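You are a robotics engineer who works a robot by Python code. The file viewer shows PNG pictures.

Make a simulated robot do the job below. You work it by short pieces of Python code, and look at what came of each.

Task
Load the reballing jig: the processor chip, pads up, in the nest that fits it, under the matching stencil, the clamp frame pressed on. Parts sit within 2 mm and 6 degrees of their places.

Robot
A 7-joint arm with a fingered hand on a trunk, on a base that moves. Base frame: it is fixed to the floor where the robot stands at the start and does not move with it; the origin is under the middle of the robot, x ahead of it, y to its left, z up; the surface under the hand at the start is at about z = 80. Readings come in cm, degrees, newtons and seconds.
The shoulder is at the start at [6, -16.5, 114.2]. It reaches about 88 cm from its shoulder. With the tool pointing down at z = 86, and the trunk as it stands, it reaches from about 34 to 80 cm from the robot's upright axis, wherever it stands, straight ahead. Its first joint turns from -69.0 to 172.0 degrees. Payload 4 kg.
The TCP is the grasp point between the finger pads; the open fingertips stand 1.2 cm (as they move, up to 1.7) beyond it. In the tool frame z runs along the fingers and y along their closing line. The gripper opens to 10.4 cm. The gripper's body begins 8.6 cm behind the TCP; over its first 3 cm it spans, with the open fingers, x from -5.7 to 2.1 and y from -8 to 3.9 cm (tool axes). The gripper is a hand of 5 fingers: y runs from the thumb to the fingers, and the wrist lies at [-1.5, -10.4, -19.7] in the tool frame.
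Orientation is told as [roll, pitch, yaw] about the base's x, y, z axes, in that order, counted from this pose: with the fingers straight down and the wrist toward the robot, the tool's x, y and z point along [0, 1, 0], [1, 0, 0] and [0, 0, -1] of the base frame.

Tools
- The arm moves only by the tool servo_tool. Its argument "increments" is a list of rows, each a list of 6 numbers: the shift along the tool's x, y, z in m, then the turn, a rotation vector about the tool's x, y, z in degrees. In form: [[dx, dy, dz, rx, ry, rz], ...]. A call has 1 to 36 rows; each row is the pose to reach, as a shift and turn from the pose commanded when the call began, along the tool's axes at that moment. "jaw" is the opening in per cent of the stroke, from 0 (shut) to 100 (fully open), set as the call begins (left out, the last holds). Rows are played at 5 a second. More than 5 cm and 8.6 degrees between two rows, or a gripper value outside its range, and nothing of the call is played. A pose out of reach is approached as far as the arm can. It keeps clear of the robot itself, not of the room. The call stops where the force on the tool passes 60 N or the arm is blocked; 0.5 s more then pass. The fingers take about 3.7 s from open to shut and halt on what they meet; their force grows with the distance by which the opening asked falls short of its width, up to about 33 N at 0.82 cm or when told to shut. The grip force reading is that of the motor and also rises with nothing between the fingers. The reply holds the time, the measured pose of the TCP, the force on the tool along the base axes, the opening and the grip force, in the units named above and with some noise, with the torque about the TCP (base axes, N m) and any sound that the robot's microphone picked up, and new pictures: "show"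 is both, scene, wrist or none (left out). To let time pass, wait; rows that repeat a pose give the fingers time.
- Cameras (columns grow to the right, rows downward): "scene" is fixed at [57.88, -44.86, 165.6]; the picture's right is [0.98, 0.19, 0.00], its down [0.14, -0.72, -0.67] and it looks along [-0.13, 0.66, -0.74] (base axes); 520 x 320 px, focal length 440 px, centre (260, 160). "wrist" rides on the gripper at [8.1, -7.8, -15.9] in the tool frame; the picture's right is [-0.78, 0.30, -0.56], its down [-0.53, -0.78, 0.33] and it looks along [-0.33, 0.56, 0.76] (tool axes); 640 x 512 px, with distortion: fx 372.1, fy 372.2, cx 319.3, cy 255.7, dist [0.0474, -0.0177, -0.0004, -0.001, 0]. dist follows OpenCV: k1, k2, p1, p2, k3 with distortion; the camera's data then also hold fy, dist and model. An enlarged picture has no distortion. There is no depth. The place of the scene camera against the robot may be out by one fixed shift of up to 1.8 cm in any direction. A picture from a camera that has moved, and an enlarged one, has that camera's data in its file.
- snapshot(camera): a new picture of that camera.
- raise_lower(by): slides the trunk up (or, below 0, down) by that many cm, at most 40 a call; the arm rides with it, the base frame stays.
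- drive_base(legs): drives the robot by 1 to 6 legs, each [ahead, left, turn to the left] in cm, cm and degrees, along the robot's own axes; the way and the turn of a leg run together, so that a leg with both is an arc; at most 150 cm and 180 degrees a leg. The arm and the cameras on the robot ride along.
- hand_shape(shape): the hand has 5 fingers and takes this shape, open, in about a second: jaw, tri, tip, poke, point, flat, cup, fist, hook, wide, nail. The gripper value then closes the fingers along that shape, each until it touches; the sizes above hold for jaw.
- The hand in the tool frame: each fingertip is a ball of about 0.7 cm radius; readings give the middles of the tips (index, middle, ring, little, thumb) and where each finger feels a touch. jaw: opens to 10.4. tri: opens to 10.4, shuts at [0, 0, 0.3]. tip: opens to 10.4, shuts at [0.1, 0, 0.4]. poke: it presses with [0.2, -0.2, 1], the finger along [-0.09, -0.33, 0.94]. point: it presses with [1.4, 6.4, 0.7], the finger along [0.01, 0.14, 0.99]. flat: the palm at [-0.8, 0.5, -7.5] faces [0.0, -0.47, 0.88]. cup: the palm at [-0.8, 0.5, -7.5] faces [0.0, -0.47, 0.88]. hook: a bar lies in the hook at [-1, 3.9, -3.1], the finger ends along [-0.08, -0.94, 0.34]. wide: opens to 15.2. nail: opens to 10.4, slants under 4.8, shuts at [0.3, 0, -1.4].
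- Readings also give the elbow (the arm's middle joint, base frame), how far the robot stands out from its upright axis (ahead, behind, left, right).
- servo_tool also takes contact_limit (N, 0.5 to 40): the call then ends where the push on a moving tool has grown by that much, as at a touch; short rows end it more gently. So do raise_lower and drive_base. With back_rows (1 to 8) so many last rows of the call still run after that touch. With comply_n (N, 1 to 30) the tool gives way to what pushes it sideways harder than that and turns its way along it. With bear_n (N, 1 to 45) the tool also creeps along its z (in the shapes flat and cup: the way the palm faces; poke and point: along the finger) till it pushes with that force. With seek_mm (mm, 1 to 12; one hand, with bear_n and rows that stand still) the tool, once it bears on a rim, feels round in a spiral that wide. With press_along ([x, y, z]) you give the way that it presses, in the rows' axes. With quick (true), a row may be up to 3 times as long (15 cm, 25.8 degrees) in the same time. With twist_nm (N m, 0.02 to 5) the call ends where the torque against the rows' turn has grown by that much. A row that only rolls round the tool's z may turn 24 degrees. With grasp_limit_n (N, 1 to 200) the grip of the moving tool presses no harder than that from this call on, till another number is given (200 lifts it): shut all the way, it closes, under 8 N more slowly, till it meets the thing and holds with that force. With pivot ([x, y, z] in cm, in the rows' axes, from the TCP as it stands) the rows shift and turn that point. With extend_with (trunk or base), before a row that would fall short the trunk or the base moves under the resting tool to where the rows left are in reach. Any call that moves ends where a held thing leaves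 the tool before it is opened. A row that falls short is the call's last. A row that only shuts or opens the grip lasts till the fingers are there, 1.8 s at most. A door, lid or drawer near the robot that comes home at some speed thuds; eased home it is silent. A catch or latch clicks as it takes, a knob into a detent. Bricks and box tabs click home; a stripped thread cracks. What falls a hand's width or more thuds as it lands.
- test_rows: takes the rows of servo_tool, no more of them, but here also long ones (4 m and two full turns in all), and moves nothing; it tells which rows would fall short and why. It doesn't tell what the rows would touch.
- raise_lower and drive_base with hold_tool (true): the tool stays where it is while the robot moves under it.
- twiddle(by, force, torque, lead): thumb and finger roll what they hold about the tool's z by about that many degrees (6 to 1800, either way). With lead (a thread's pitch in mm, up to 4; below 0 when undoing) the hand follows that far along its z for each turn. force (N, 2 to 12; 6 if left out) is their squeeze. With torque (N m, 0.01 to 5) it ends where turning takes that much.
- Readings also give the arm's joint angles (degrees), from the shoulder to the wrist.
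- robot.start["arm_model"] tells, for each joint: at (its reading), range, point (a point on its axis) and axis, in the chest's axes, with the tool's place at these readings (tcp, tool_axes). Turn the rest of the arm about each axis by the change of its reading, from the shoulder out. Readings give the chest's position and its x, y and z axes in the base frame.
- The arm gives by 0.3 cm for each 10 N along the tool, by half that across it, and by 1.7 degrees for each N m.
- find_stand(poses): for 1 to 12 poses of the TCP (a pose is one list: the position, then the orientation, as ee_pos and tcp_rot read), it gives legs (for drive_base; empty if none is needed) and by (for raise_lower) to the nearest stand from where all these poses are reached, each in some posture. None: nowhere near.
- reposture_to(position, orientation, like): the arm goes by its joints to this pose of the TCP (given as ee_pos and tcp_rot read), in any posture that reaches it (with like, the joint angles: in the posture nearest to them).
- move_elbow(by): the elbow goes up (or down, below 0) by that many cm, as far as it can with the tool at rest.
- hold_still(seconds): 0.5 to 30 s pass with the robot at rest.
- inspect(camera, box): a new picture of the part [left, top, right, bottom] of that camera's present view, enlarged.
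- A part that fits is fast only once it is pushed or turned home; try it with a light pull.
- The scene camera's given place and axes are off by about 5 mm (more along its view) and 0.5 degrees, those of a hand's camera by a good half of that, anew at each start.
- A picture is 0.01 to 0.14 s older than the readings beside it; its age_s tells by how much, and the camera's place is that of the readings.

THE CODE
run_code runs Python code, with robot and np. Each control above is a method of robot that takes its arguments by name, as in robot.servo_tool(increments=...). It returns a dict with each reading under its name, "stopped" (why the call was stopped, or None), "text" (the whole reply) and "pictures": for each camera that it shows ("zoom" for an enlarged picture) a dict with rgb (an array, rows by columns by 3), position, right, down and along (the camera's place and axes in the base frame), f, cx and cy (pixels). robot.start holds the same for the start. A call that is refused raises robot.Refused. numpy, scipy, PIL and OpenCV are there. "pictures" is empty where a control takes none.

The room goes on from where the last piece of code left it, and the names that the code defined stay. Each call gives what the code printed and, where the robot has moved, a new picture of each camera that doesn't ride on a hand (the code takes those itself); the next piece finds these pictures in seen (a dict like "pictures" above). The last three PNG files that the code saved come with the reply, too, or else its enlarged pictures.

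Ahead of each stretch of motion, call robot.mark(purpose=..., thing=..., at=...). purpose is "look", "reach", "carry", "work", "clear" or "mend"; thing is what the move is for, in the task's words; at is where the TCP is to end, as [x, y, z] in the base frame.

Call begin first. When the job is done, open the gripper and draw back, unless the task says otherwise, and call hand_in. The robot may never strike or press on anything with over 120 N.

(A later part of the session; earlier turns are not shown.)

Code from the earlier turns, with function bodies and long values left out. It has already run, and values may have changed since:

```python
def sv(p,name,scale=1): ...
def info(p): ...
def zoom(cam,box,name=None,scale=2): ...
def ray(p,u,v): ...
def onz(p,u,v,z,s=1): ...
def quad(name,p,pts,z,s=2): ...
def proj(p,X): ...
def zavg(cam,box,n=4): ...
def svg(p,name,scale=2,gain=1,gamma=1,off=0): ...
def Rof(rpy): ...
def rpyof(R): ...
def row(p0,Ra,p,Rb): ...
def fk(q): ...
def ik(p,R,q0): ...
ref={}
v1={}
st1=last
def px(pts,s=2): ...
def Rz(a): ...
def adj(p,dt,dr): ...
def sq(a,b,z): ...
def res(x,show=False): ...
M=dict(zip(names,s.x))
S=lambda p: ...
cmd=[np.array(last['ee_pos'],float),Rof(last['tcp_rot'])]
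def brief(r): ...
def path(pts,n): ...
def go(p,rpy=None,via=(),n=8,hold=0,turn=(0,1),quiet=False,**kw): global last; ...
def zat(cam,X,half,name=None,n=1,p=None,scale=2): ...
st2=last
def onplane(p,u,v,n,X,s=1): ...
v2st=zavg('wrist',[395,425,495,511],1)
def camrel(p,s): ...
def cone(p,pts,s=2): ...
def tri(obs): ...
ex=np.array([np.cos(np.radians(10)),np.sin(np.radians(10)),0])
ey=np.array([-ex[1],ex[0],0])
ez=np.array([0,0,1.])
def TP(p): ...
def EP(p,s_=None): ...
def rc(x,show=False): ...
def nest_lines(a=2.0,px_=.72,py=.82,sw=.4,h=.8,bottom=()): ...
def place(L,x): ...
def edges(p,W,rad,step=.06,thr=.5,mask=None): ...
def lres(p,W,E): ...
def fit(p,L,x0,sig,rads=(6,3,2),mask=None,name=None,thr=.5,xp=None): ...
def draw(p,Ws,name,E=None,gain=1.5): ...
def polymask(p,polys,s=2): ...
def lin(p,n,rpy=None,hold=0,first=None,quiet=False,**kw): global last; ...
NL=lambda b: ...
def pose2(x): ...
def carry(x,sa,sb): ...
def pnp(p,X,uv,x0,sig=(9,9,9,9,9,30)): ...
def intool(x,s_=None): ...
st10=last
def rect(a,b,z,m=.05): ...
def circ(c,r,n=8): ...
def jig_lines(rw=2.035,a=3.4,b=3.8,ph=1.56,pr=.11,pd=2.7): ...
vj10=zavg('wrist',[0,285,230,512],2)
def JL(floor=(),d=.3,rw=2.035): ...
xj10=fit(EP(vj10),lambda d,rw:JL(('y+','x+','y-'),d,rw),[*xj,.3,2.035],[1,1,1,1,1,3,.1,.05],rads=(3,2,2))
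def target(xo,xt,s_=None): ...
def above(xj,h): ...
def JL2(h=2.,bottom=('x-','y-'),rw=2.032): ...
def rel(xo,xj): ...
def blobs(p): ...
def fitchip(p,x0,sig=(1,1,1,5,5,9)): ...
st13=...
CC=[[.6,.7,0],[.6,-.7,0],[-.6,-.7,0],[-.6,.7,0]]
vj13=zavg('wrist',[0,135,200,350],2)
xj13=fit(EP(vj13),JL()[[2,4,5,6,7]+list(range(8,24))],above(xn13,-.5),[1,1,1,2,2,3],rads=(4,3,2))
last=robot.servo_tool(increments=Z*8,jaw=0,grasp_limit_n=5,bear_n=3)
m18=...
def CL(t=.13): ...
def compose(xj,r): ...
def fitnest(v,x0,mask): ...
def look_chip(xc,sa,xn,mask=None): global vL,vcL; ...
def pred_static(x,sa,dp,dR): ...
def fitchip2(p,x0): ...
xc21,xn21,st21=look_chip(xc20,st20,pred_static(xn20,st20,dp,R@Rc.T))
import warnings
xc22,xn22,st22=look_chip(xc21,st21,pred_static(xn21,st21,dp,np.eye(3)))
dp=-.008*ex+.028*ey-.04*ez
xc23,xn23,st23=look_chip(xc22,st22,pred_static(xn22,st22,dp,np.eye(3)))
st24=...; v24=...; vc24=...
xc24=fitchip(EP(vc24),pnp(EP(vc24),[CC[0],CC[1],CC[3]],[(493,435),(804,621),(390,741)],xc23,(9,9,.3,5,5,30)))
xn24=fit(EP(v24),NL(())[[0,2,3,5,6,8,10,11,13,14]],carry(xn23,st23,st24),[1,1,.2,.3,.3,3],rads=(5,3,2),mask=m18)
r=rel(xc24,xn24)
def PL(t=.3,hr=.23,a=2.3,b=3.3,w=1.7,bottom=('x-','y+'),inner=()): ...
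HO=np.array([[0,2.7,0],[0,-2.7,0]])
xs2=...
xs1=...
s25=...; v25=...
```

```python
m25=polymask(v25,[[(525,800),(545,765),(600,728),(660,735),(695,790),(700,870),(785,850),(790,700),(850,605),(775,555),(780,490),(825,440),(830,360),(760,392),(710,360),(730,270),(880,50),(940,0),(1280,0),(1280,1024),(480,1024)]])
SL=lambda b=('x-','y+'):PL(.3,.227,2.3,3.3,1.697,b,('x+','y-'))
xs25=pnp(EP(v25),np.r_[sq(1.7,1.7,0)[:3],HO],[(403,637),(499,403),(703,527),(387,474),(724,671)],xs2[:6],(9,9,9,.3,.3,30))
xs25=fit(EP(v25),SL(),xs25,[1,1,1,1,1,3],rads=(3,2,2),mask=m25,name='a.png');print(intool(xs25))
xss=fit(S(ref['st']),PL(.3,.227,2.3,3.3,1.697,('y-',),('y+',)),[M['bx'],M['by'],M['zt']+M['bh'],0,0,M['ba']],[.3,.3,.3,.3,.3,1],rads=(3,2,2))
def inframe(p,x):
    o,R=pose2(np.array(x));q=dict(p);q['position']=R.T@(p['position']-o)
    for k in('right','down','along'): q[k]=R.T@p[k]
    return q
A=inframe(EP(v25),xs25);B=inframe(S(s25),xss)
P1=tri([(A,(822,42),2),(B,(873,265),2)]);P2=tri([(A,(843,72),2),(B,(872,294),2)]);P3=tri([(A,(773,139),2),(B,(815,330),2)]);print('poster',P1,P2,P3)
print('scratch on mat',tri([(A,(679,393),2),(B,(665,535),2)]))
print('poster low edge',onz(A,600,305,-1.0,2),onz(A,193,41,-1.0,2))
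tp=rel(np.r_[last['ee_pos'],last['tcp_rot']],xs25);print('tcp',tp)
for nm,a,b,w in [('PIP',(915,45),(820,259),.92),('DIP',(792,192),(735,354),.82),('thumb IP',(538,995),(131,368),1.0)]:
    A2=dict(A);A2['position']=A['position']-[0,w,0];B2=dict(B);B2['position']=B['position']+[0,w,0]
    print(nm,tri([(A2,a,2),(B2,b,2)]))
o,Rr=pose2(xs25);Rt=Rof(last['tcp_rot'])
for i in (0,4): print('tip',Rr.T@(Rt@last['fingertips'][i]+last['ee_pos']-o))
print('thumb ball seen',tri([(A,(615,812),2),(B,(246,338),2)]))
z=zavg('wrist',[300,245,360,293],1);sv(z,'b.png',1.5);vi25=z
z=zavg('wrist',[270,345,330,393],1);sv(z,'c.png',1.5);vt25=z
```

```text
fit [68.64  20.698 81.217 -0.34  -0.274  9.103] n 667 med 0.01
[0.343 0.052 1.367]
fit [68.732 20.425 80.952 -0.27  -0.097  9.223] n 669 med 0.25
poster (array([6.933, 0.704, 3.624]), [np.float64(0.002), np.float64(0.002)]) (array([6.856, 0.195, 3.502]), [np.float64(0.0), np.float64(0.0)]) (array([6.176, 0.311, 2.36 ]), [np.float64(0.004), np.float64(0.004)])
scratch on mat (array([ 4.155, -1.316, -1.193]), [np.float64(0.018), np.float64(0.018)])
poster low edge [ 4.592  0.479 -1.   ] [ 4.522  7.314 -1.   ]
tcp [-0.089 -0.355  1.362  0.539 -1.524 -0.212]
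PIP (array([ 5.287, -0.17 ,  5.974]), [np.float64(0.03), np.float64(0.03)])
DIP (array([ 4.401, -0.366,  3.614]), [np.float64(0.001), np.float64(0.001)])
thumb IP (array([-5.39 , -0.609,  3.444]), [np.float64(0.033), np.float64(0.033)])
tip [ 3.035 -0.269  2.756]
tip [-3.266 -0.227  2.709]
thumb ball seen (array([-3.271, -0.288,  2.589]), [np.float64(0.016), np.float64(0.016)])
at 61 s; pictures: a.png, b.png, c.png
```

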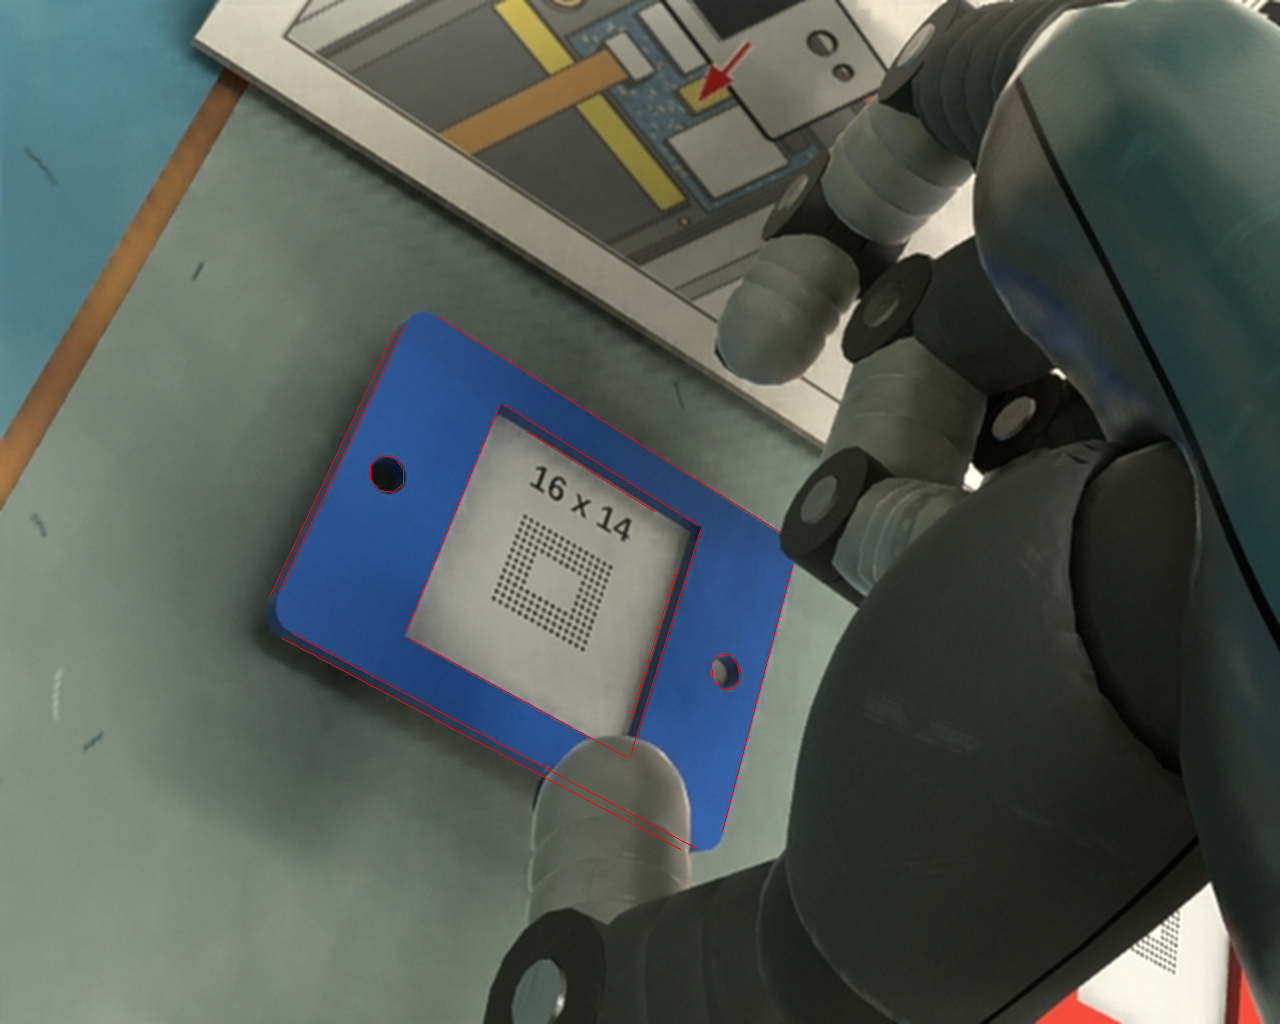

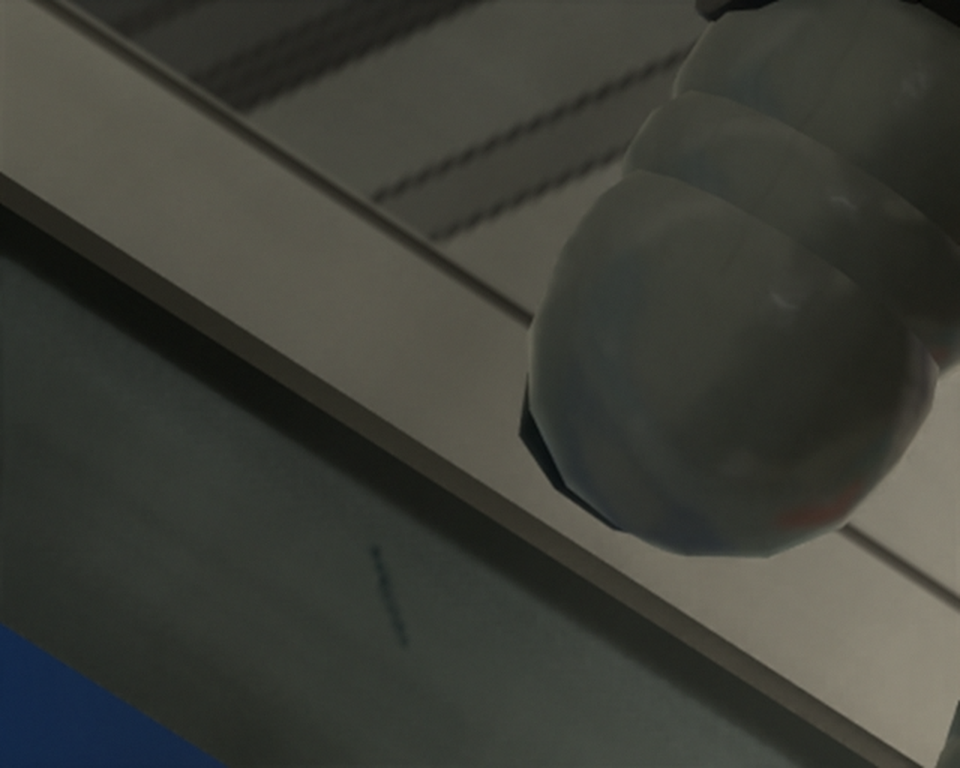

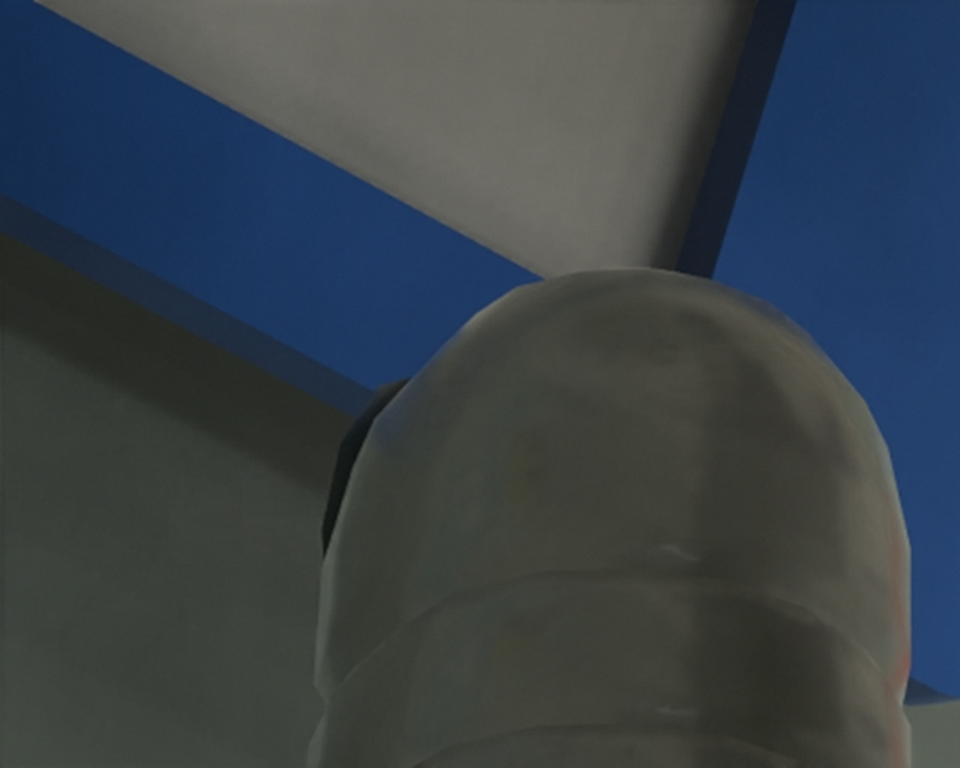

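```python
dp=.07*ex+.18*ey-2.16*ez
go(cmd[0]+dp,[-.3,-2,9.35],via=[cmd[0]+dp*[1,1,.4]],n=5,contact_limit=3)
def fitplate(v,x0,mask,L=None,sig=(1,1,.3,3,3,3),name=None,rng=.12):
    import io,contextlib
    L=SL() if L is None else L;best=None
    for dx,dy,dz in [(0,0,0),(rng,0,0),(-rng,0,0),(0,rng,0),(0,-rng,0),(rng,rng,0),(-rng,-rng,0),(rng,-rng,0),(-rng,rng,0)]:
        with contextlib.redirect_stdout(io.StringIO()): x=fit(EP(v),L,np.array(x0)+[dx,dy,dz,0,0,0],sig,rads=(4,2),mask=mask)
        W=place(L,x);E=edges(EP(v),W,2,mask=mask);sc=(abs(lres(EP(v),W,E))<.4).sum()
        if best is None or sc>best[0]: best=(sc,x)
    print('score',best[0]);return fit(EP(v),L,best[1],sig,rads=(2,2),mask=mask,name=name)
def tips_in(x):
    o,Rr=pose2(x);Rt=Rof(last['tcp_rot'])
    for i in (0,4): print('tip',Rr.T@(Rt@last['fingertips'][i]+last['ee_pos']-o))
st26=last;v26=zavg('wrist',[190,190,440,430],2)
xs26=fitplate(v26,xs25,m25,name='a.png');print(intool(xs26));tips_in(xs26)
s26=zat('scene',[69,20.3,83],36,'b.png')
```

```text
cmd [68.351 20.599 80.64 ] [-0.3  -2.    9.35] stopped None
time_s: 62.9
ee_pos: [68.49, 20.56, 80.33]
tcp_rot: [-0.3, -1.9, 9.4]
contact_force: [0.4, -0.1, -0.3]
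torque: [-0.02, -0.03, 0.01]
gripper_width: 4.83
grasp_force: 0.1
shape: nail
fingertips: [[0.11, 3.16, -1.31], [-0.76, -0.41, -4.61], [-2.5, -0.76, -5.47], [-3.66, -0.78, -6.15], [0.13, -3.14, -1.43]]
joint angles: [64.3, 30.0, -76.6, 87.6, 37.3, -63.3, 53.6]
joints allow a turn about the tool's z of: [120.0, -110.0]
score 558
fit [68.553 20.698 81.059 -0.593 -0.346  9.086] n 639 med 0.01
[ 0.122  0.109 -0.727]
tip [3.034 0.    0.666]
tip [-3.267 -0.013  0.615]
at 63 s; pictures: scene, a.png, b.png
```

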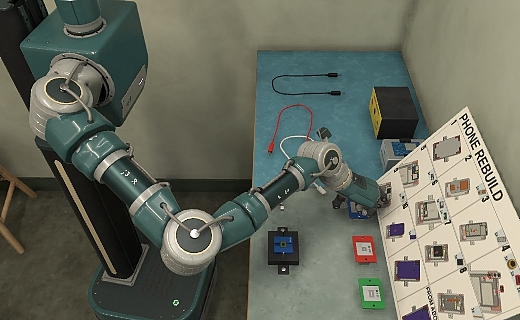

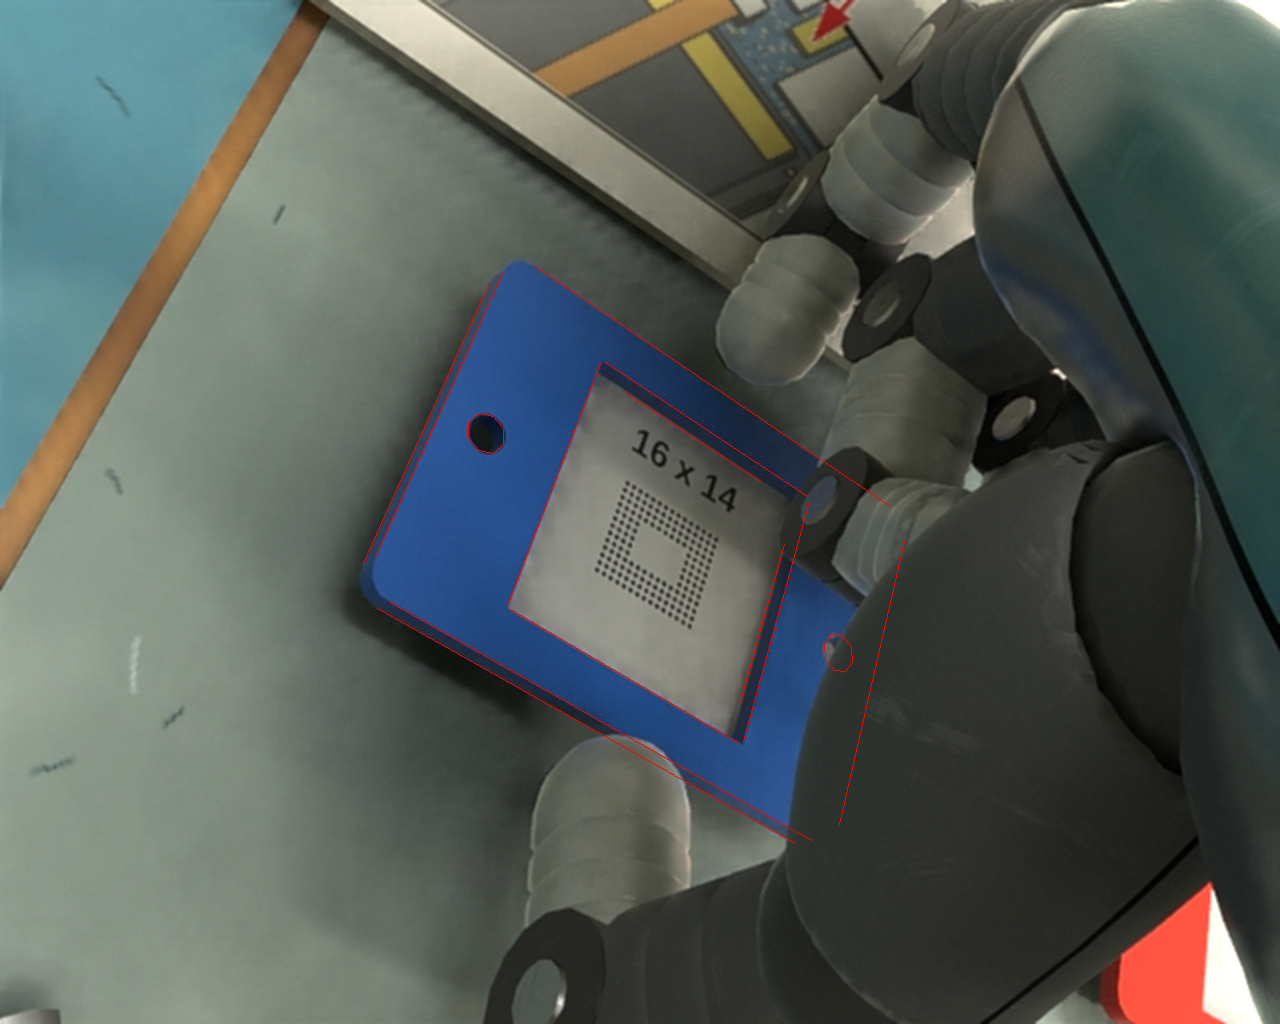

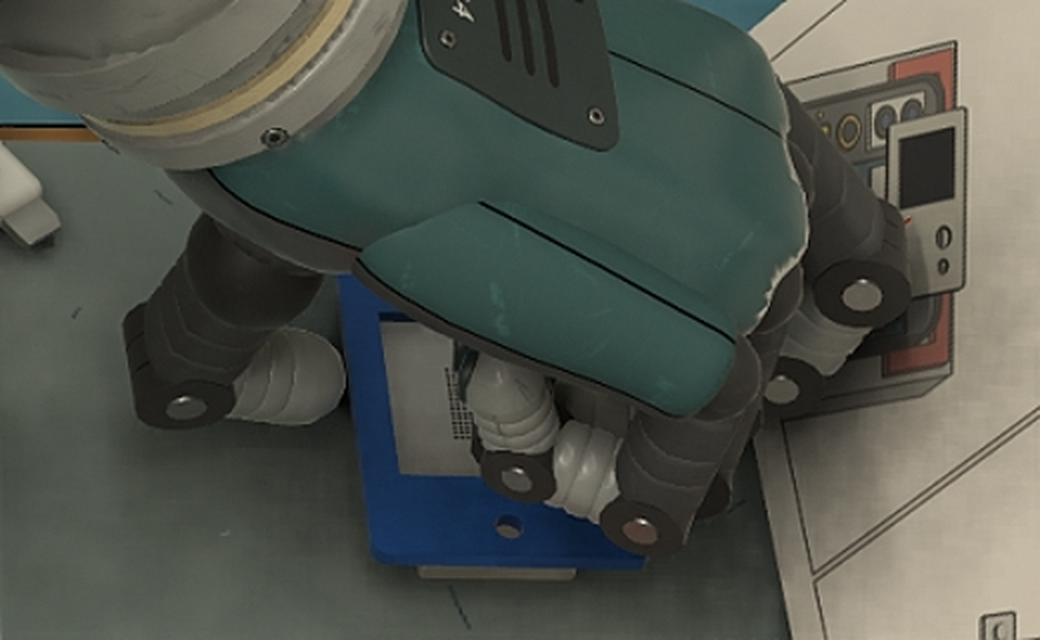

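```python
lin(cmd[0]+.07*ex-.06*ey-.10*ez,1,quiet=True)
lin(cmd[0].copy(),1,hold=3,jaw=0,grasp_limit_n=5)
st27=last;v27=zavg('wrist',[190,190,440,430],2)
m27=m25|polymask(v25,[[(535,790),(555,735),(610,700),(675,710),(705,770),(700,870)],[(695,350),(700,390),(750,415),(800,395),(830,340)]])
xs27=fitplate(v27,xs26,m27,name='a.png');print(intool(xs27));tips_in(xs27)
```

```text
cmd [68.43  20.552 80.54 ] [-0.3  -2.    9.35] stopped None
time_s: 64.8
ee_pos: [68.54, 20.56, 80.32]
tcp_rot: [-0.3, -1.9, 9.4]
contact_force: [0.0, -0.7, 1.5]
mean force: [-0.19, -0.2, 1.03]
torque: [0.0, -0.01, 0.0]
gripper_width: 4.03
grasp_force: 5.1
shape: nail
fingertips: [[0.05, 2.72, -1.32], [-0.78, -0.42, -5.49], [-2.52, -0.77, -6.19], [-3.56, -0.72, -6.85], [0.16, -2.81, -1.44]]
touch: [[-0.26, 2.28, -0.88], -, -, -, [-0.14, -2.34, -0.83]]
joint angles: [64.3, 29.9, -76.6, 87.2, 37.4, -63.1, 53.3]
joints allow a turn about the tool's z of: [120.0, -110.0]
score 514
fit [68.559 20.728 81.108 -0.651 -0.658  9.098] n 598 med 0.0
[ 0.159  0.073 -0.787]
tip [ 2.636 -0.099  0.59 ]
tip [-2.896 -0.017  0.59 ]
at 65 s; pictures: scene, a.png
```

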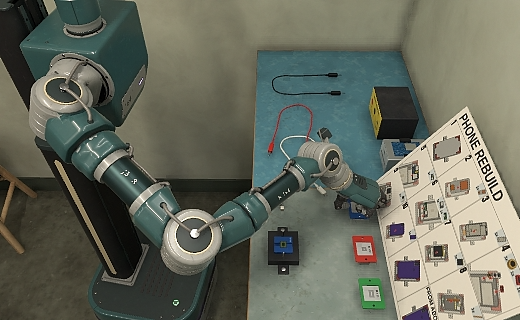

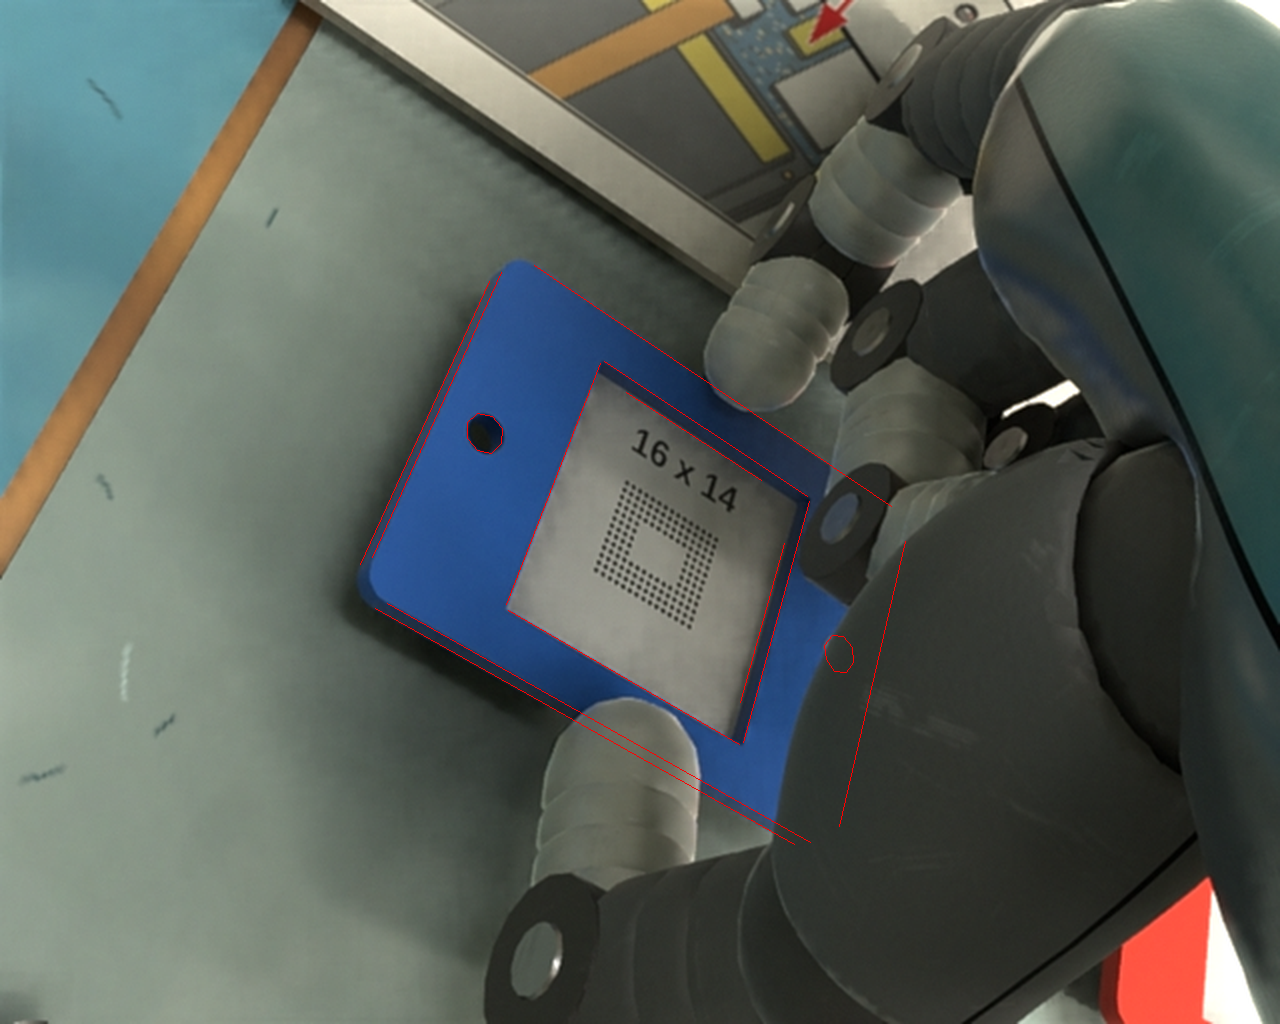

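```python
robot.mark(purpose='carry',thing='the matching stencil, onto the pins over the chip',at=[52.5,6.1,81.95])
lin(cmd[0]+1.0*ez-.1*ex,3)
st28=last;v28=zavg('wrist',[190,190,440,430],2)
xs28=fitplate(v28,carry(xs27,st27,st28),m27,name='a.png');print(intool(xs28));tips_in(xs28)
s28=zat('scene',[69,20.3,83],36,'b.png')
```

```text
cmd [68.332 20.535 81.54 ] [-0.3  -2.    9.35] stopped None
time_s: 65.9
ee_pos: [68.31, 20.49, 81.28]
tcp_rot: [-0.3, -1.9, 9.3]
contact_force: [0.8, 1.0, -0.1]
torque: [-0.04, -0.01, -0.01]
gripper_width: 4.07
grasp_force: 5.2
shape: nail
fingertips: [[0.09, 2.74, -1.36], [-0.74, -0.33, -5.69], [-2.47, -0.6, -6.3], [-3.56, -0.59, -6.88], [0.16, -2.81, -1.44]]
touch: [[-0.38, 2.29, -0.82], -, -, -, [-0.1, -2.23, -0.65]]
joint angles: [64.9, 30.4, -76.1, 88.3, 38.0, -64.2, 53.2]
joints allow a turn about the tool's z of: [120.0, -110.0]
score 486
fit [68.327 20.669 82.031 -4.073 -0.863  8.792] n 578 med 0.24
[ 0.17   0.071 -0.75 ]
tip [ 2.659 -0.1    0.653]
tip [-2.892 -0.077  0.633]
at 66 s; pictures: scene, a.png, b.png
```

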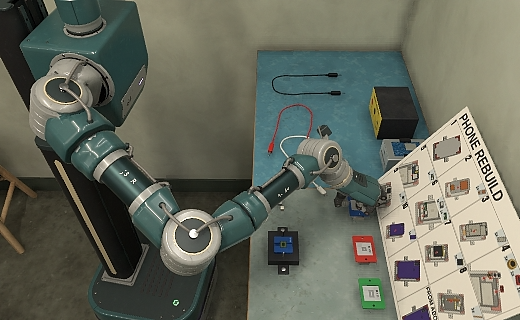

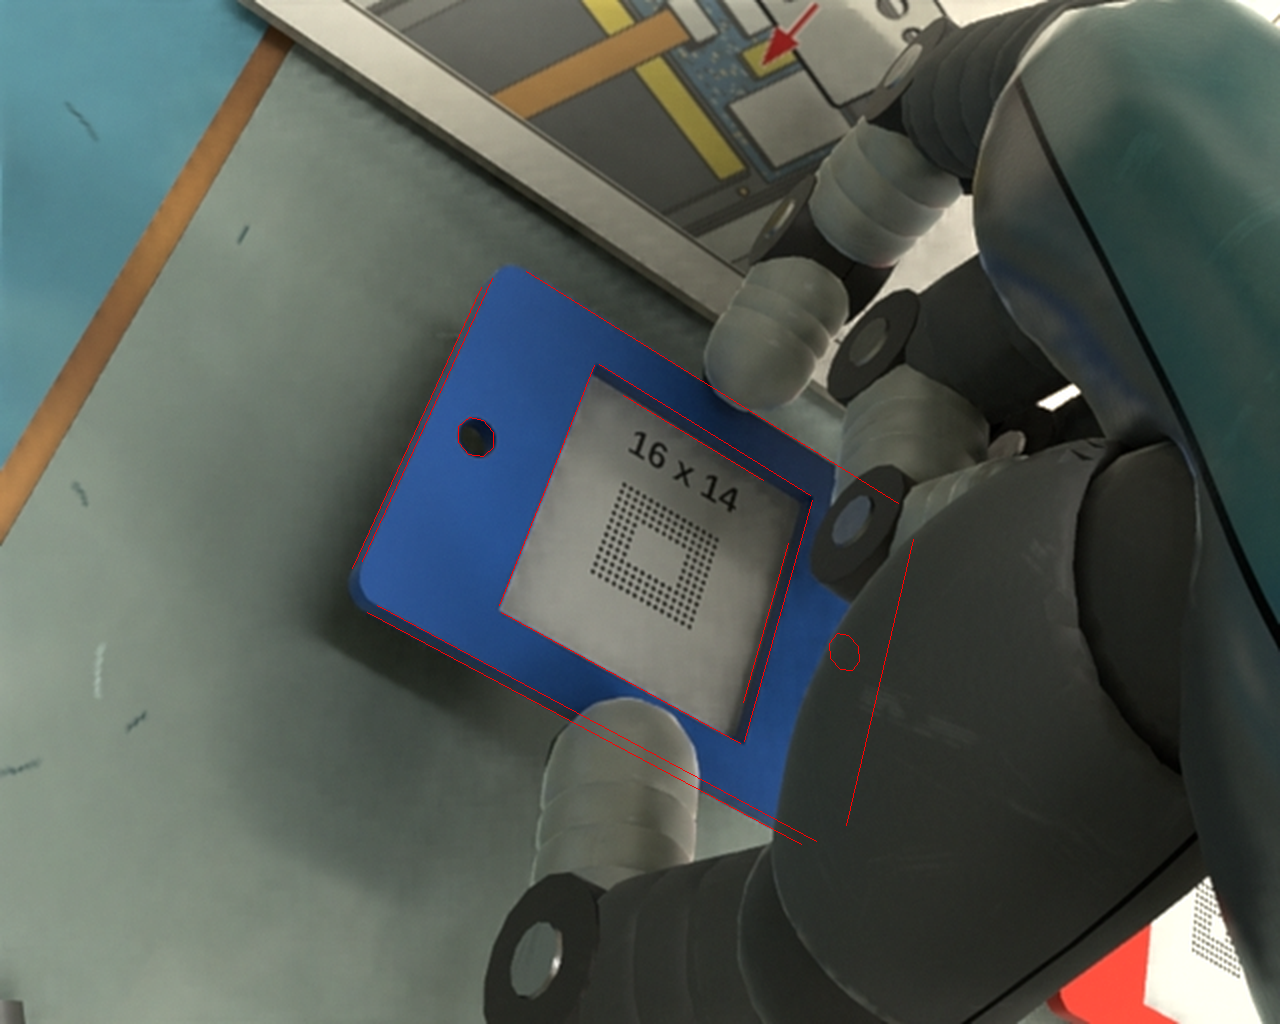

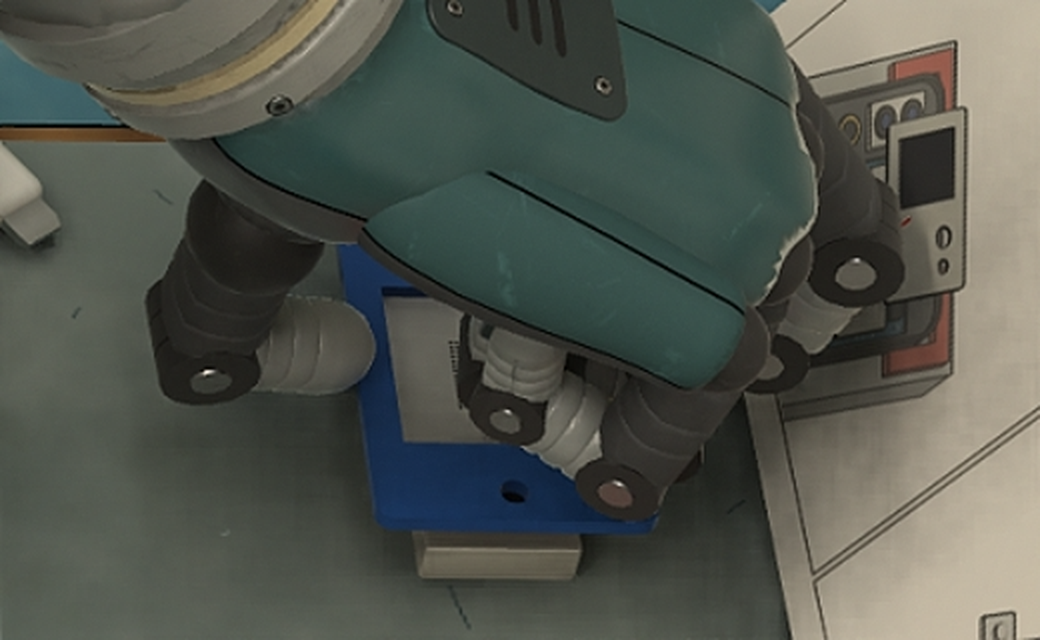

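```python
v=zavg('wrist',[190,190,440,430],1)
xs28=fitplate(v,xs28,m27,sig=(1,1,.3,9,3,3));print(intool(xs28))
last=robot.hold_still(seconds=.6);brief(last);st29=last
v29=zavg('wrist',[190,190,440,430],1)
xs29=fitplate(v29,carry(xs28,st28,st29),m27,sig=(1,1,.3,9,3,3),name='a.png');print(intool(xs29))
```

```text
score 476
fit [68.328 20.668 82.029 -4.075 -0.884  8.799] n 580 med 0.25
[ 0.169  0.071 -0.748]
time_s: 66.5
ee_pos: [68.3, 20.52, 81.28]
tcp_rot: [-0.3, -1.9, 9.4]
contact_force: [-0.4, 0.2, 0.0]
mean force: [-0.33, 0.17, -0.17]
torque: [-0.01, -0.02, 0.01]
gripper_width: 4.07
grasp_force: 4.7
shape: nail
fingertips: [[0.09, 2.74, -1.36], [-0.74, -0.33, -5.69], [-2.47, -0.6, -6.3], [-3.56, -0.59, -6.88], [0.16, -2.81, -1.44]]
touch: [[-0.27, 2.28, -0.81], -, -, -, [-0.12, -2.31, -0.65]]
joint angles: [64.9, 30.3, -76.1, 88.3, 38.0, -64.2, 53.2]
score 477
fit [68.315 20.7   82.034 -4.064 -0.846  8.904] n 577 med 0.24
[ 0.172  0.069 -0.753]
at 66 s; pictures: scene, a.png
```

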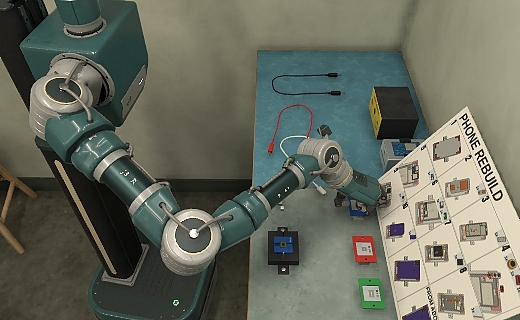

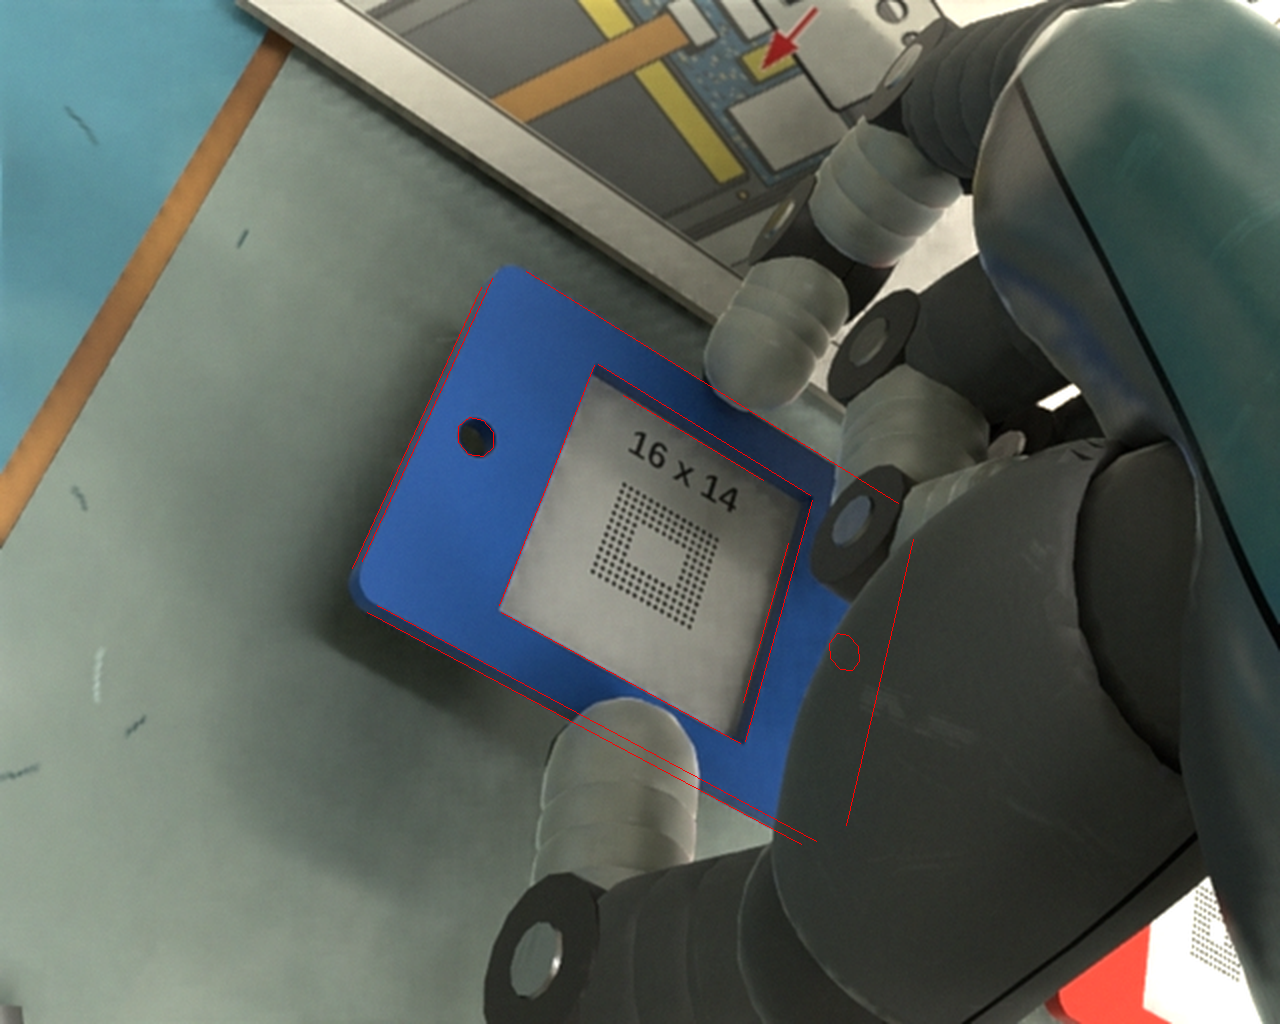

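```python
xs29=pnp(EP(v29),np.r_[sq(1.7,1.7,0),HO[:1]],[(498,610),(594,364),(814,496),(745,744),(475,438)],xs29,(9,9,9,9,9,30));print(xs29)
xs29=fit(EP(v29),SL(),xs29,[1,1,1,9,9,9],rads=(2,2),mask=m27)
xj=np.r_[52.56,6.32,81.93,-.28,0,9.95]
p,R=target(xs29,above(xj,2.2));print(p,rpyof(R))
go(p,R,via=[cmd[0]+[-1,-1,3],p+[1,1,1.2]],n=12)
st30=last;v30=zavg('wrist',[190,190,440,430],2)
xs30=fitplate(v30,carry(xs29,st29,st30),m27,sig=(1,1,.3,9,3,3),rng=.05);print(intool(xs30))
draw(EP(v30),[place(SL(),xs30),place(JL2(1.83,('x-','y+')),xj)],'a.png',gain=2)
s30=zat('scene',[53,6,83],30,'b.png')
```

```text
[68.356 20.679 81.975 -4.847 -0.496  8.939]
fit [68.316 20.7   82.032 -4.076 -0.863  8.903] n 578 med 0.24
[52.557  6.212 83.628] [ 3.503 -1.164 10.32 ]
cmd [52.557  6.212 83.628] [ 3.503 -1.164 10.32 ] stopped None
time_s: 69.1
ee_pos: [52.7, 6.27, 83.31]
tcp_rot: [3.4, -1.2, 10.3]
contact_force: [0.5, 0.0, 0.4]
torque: [0.0, 0.0, -0.02]
gripper_width: 4.07
grasp_force: 4.9
shape: nail
fingertips: [[0.09, 2.74, -1.36], [-0.74, -0.33, -5.69], [-2.47, -0.6, -6.3], [-3.56, -0.59, -6.88], [0.16, -2.81, -1.44]]
touch: [[-0.32, 2.31, -0.82], -, -, -, [-0.25, -2.31, -0.69]]
joint angles: [55.1, 67.6, -72.1, 124.0, 42.3, -57.6, 55.9]
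joints allow a turn about the tool's z of: [120.0, -210.0]
score 471
fit [52.727  6.406 84.061 -1.807 -0.065  9.776] n 551 med 0.23
[ 0.174  0.067 -0.741]
at 69 s; pictures: scene, a.png, b.png
```

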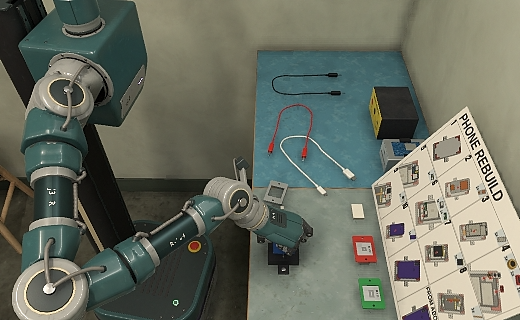

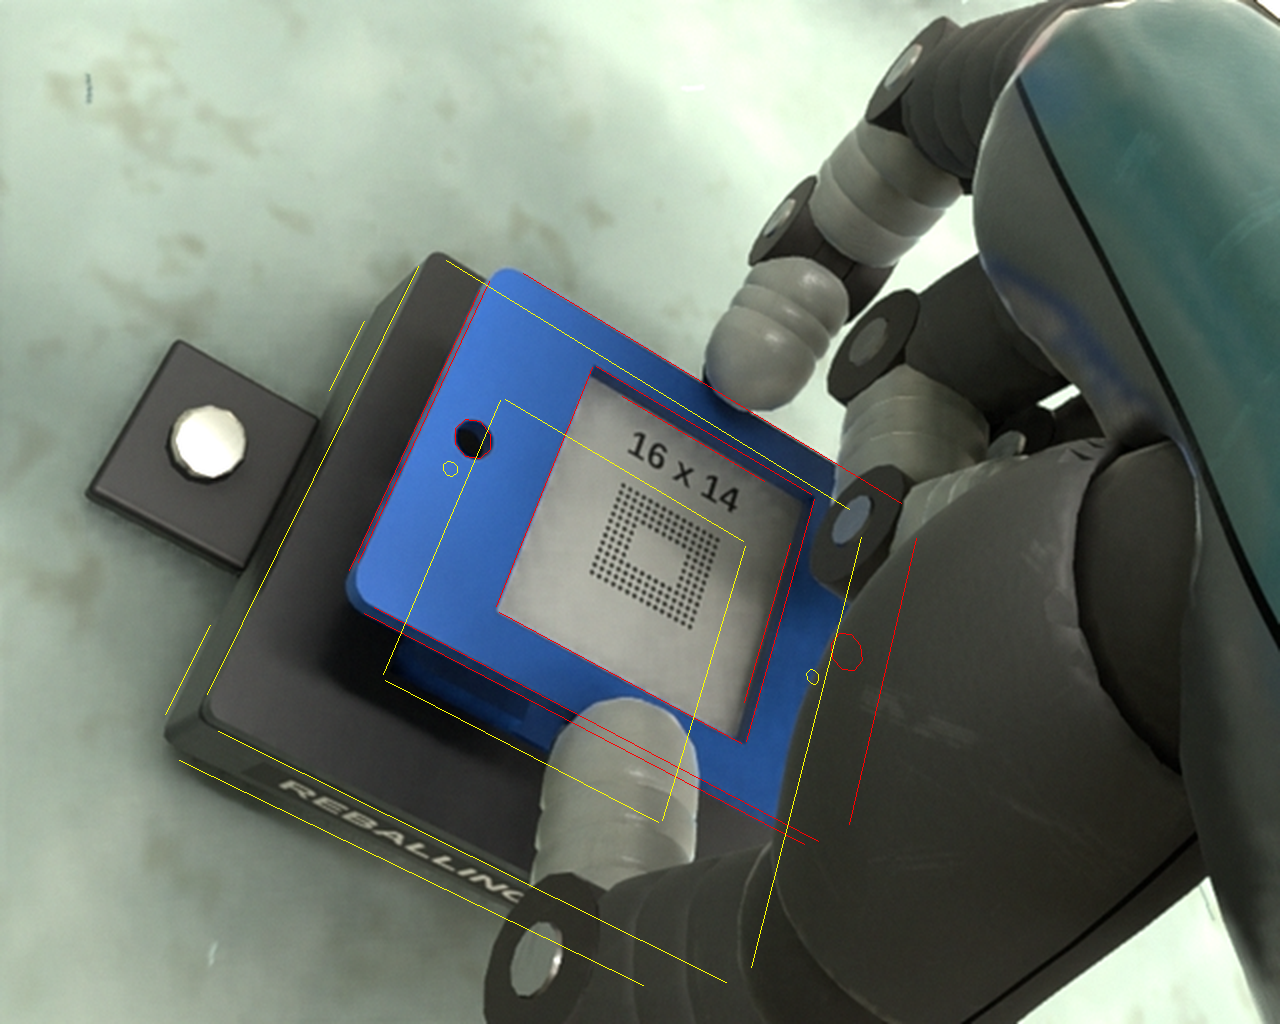

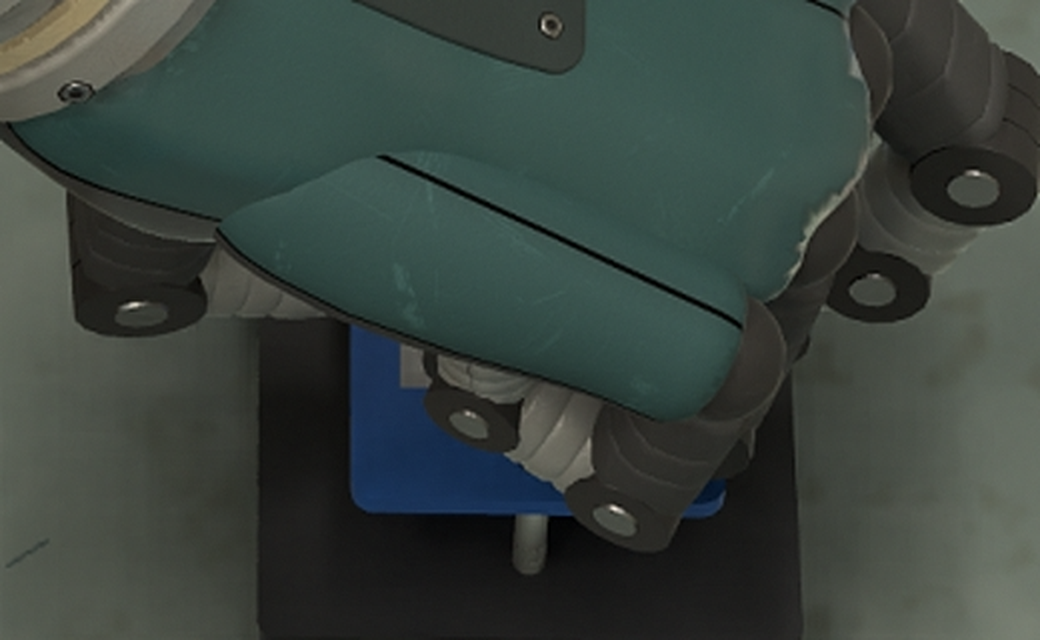

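```python
A=inframe(EP(vj10,st10),xj10[:6]);B=inframe(EP(vj13,st13),xj13)
e1=tri([(A,(598,22),2),(B,(491,53),2)]);e2=tri([(A,(801,130),2),(B,(711,134),2)]);print(e1,e2)
def JL3(h=1.83,ez_=-1.55,ey_=6.2,ew=1.2):
    L=list(JL2(h,('x-','y+')));L=[L[i] for i in (0,3,4,5,7)]+L[24:]
    L+=[np.array([[ew,4.4,ez_],[ew,ey_-.1,ez_]]),np.array([[-ew+.1,ey_,ez_],[ew-.1,ey_,ez_]])]
    return np.array(L)
EAR=[(e1[0][2]+e2[0][2])/2,(e1[0][1]+e2[0][1])/2,(e2[0][0]-e1[0][0])/2];print(EAR)
mj30=m27|polymask(v30,[[(340,595),(490,265),(520,260),(900,480),(800,860),(540,740),(400,650),(355,622)]])
xj30=pnp(EP(v30),[[EAR[2],EAR[1],EAR[0]],[-EAR[2],EAR[1],EAR[0]],[3.34,3.74,0],[-2.032,2.032,0],[-3.34,3.74,-1.83]],[(177,339),(84,494),(434,252),(383,677),(165,738)],xj,(9,9,.2,.2,.2,.5));print(xj30)
xj30=fit(EP(v30),JL3(1.83,*EAR),xj30,[1,1,.3,.3,.3,1],rads=(3,2,2),mask=mj30,name='a.png')
print('stencil in jig',rel(xs30,xj30))
def holes_in(xo,xj,t): 
    r=rel(xo,xj);print('hole mouths',place(HO-[0,0,t],r)-HO)
holes_in(xs30,xj30,.3)
```

```text
(array([-1.173,  5.969, -1.632]), [np.float64(0.002), np.float64(0.002)]) (array([ 1.174,  5.976, -1.62 ]), [np.float64(0.003), np.float64(0.003)])
[np.float64(-1.6258303587065566), np.float64(5.972429820604535), np.float64(1.1733782019023602)]
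[52.64   6.281 81.881 -0.324 -0.112  9.937]
fit [52.589  6.297 82.019 -0.417 -0.281  9.727] n 296 med 0.25
stencil in jig [ 0.164  0.07   2.042 -1.39   0.216  0.05 ]
hole mouths [[0.16  0.062 1.676]
 [0.166 0.063 1.807]]
at 69 s; pictures: a.png
```

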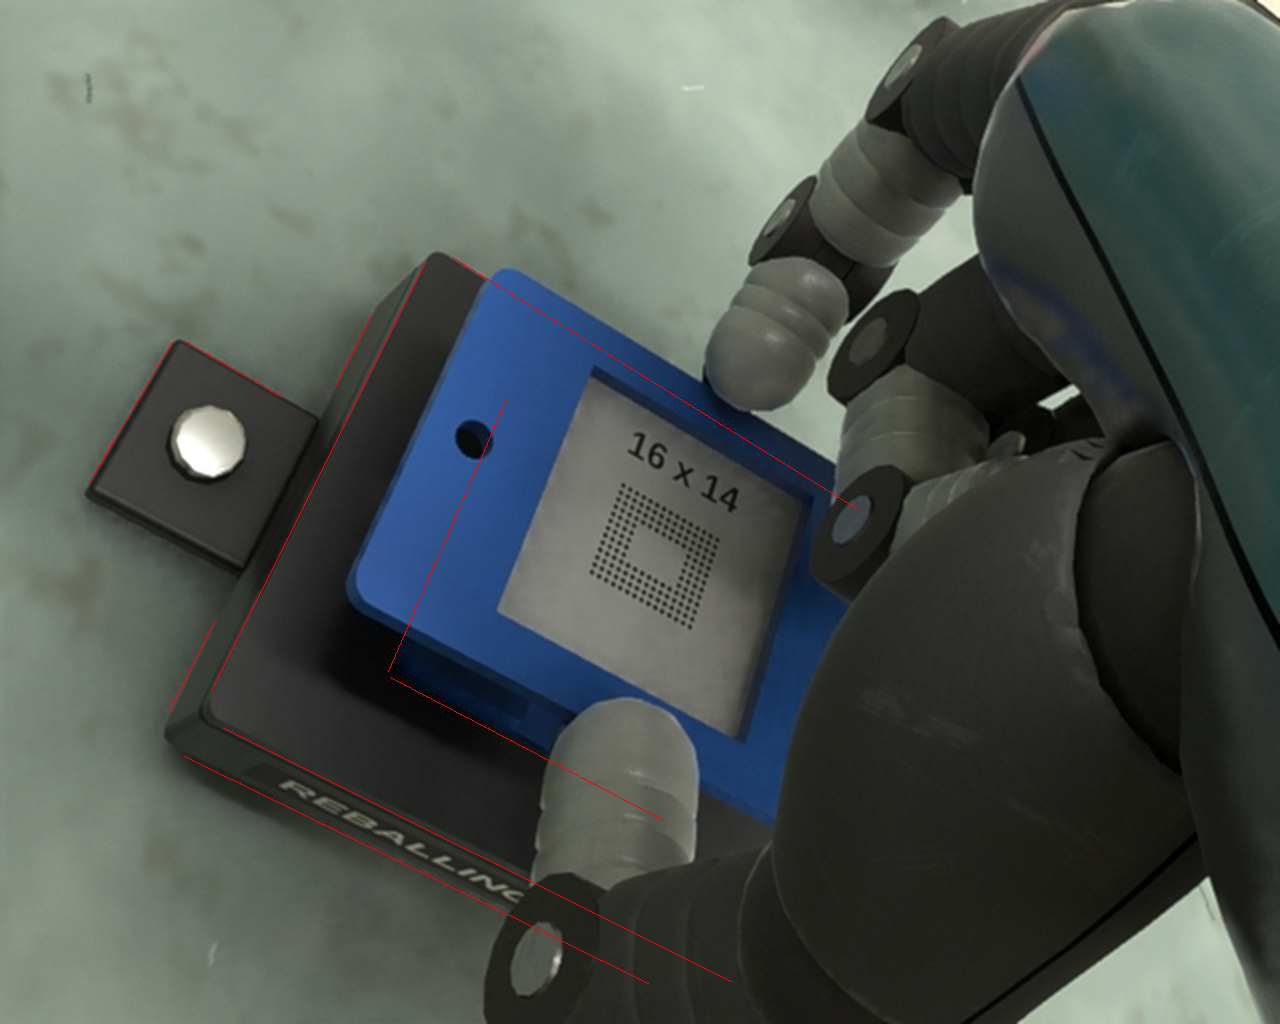

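```python
xjm=xj30.copy();xjm[:3]=.7*xj30[:3]+.3*np.array([52.64,6.281,81.881]);xjm[5]=9.85
p1,R=target(xs30,above(xjm,1.95));p2=p1-.5*ez;dp=p2-cmd[0];dR=R@cmd[1].T
lin(p2,4,R,first=p1,contact_limit=2)
st31=last;v31=zavg('wrist',[190,190,440,430],2)
xs31=fitplate(v31,carry(xs30,st30,st31),m27,sig=(1,1,.3,9,3,3),rng=.05);print(intool(xs31))
xj31=fitplate(v31,pred_static(xjm,st30,dp,dR),mj30,L=JL3(1.83,*EAR),sig=(1,1,.3,.3,.3,1),rng=.06)
print('stencil in jig',rel(xs31,xj31));holes_in(xs31,xj31,.3)
draw(EP(v31),[place(SL(),xs31),place(JL2(1.83,('x-','y+')),xj31)],'a.png',gain=2)
vh31=zavg('wrist',[255,272,305,312],2);svg(vh31,'b.png',1.5,2)
s31=zat('scene',[53.5,3.5,83],20,'c.png')
```

```text
cmd [52.423  6.129 83.218] [ 4.891 -1.393 10.368] stopped stopped in row 6: the force on the tool changed by as much as was asked; the commanded pose now lies on the row's line, as far along as the tool got
time_s: 71.2
ee_pos: [52.44, 6.09, 82.9]
tcp_rot: [5.0, -1.2, 10.1]
contact_force: [1.2, 0.1, -0.2]
torque: [0.02, 0.03, 0.04]
gripper_width: 4.06
grasp_force: 5.2
shape: nail
fingertips: [[0.09, 2.74, -1.36], [-0.74, -0.33, -5.69], [-2.47, -0.6, -6.3], [-3.56, -0.59, -6.88], [0.25, -2.81, -1.45]]
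touch: [[-0.24, 2.22, -0.8], -, -, -, [-0.21, -2.24, -0.68]]
joint angles: [54.2, 68.4, -72.0, 123.4, 43.2, -55.1, 55.5]
joints allow a turn about the tool's z of: [120.0, -210.0]
stopped in row 6: the force on the tool changed by as much as was asked; the commanded pose now lies on the row's line, as far along as the tool got
score 398
fit [52.487  6.221 83.692 -0.512 -0.179  9.65 ] n 546 med 0.23
[ 0.189  0.085 -0.777]
score 242
fit [52.58   6.302 81.924 -0.341 -0.108  9.704] n 332 med 0.25
stencil in jig [-0.103 -0.075  1.768 -0.172 -0.071 -0.055]
hole mouths [[-0.1   -0.075  1.46 ]
 [-0.105 -0.075  1.476]]
at 71 s; pictures: scene, a.png, b.png, c.png
```

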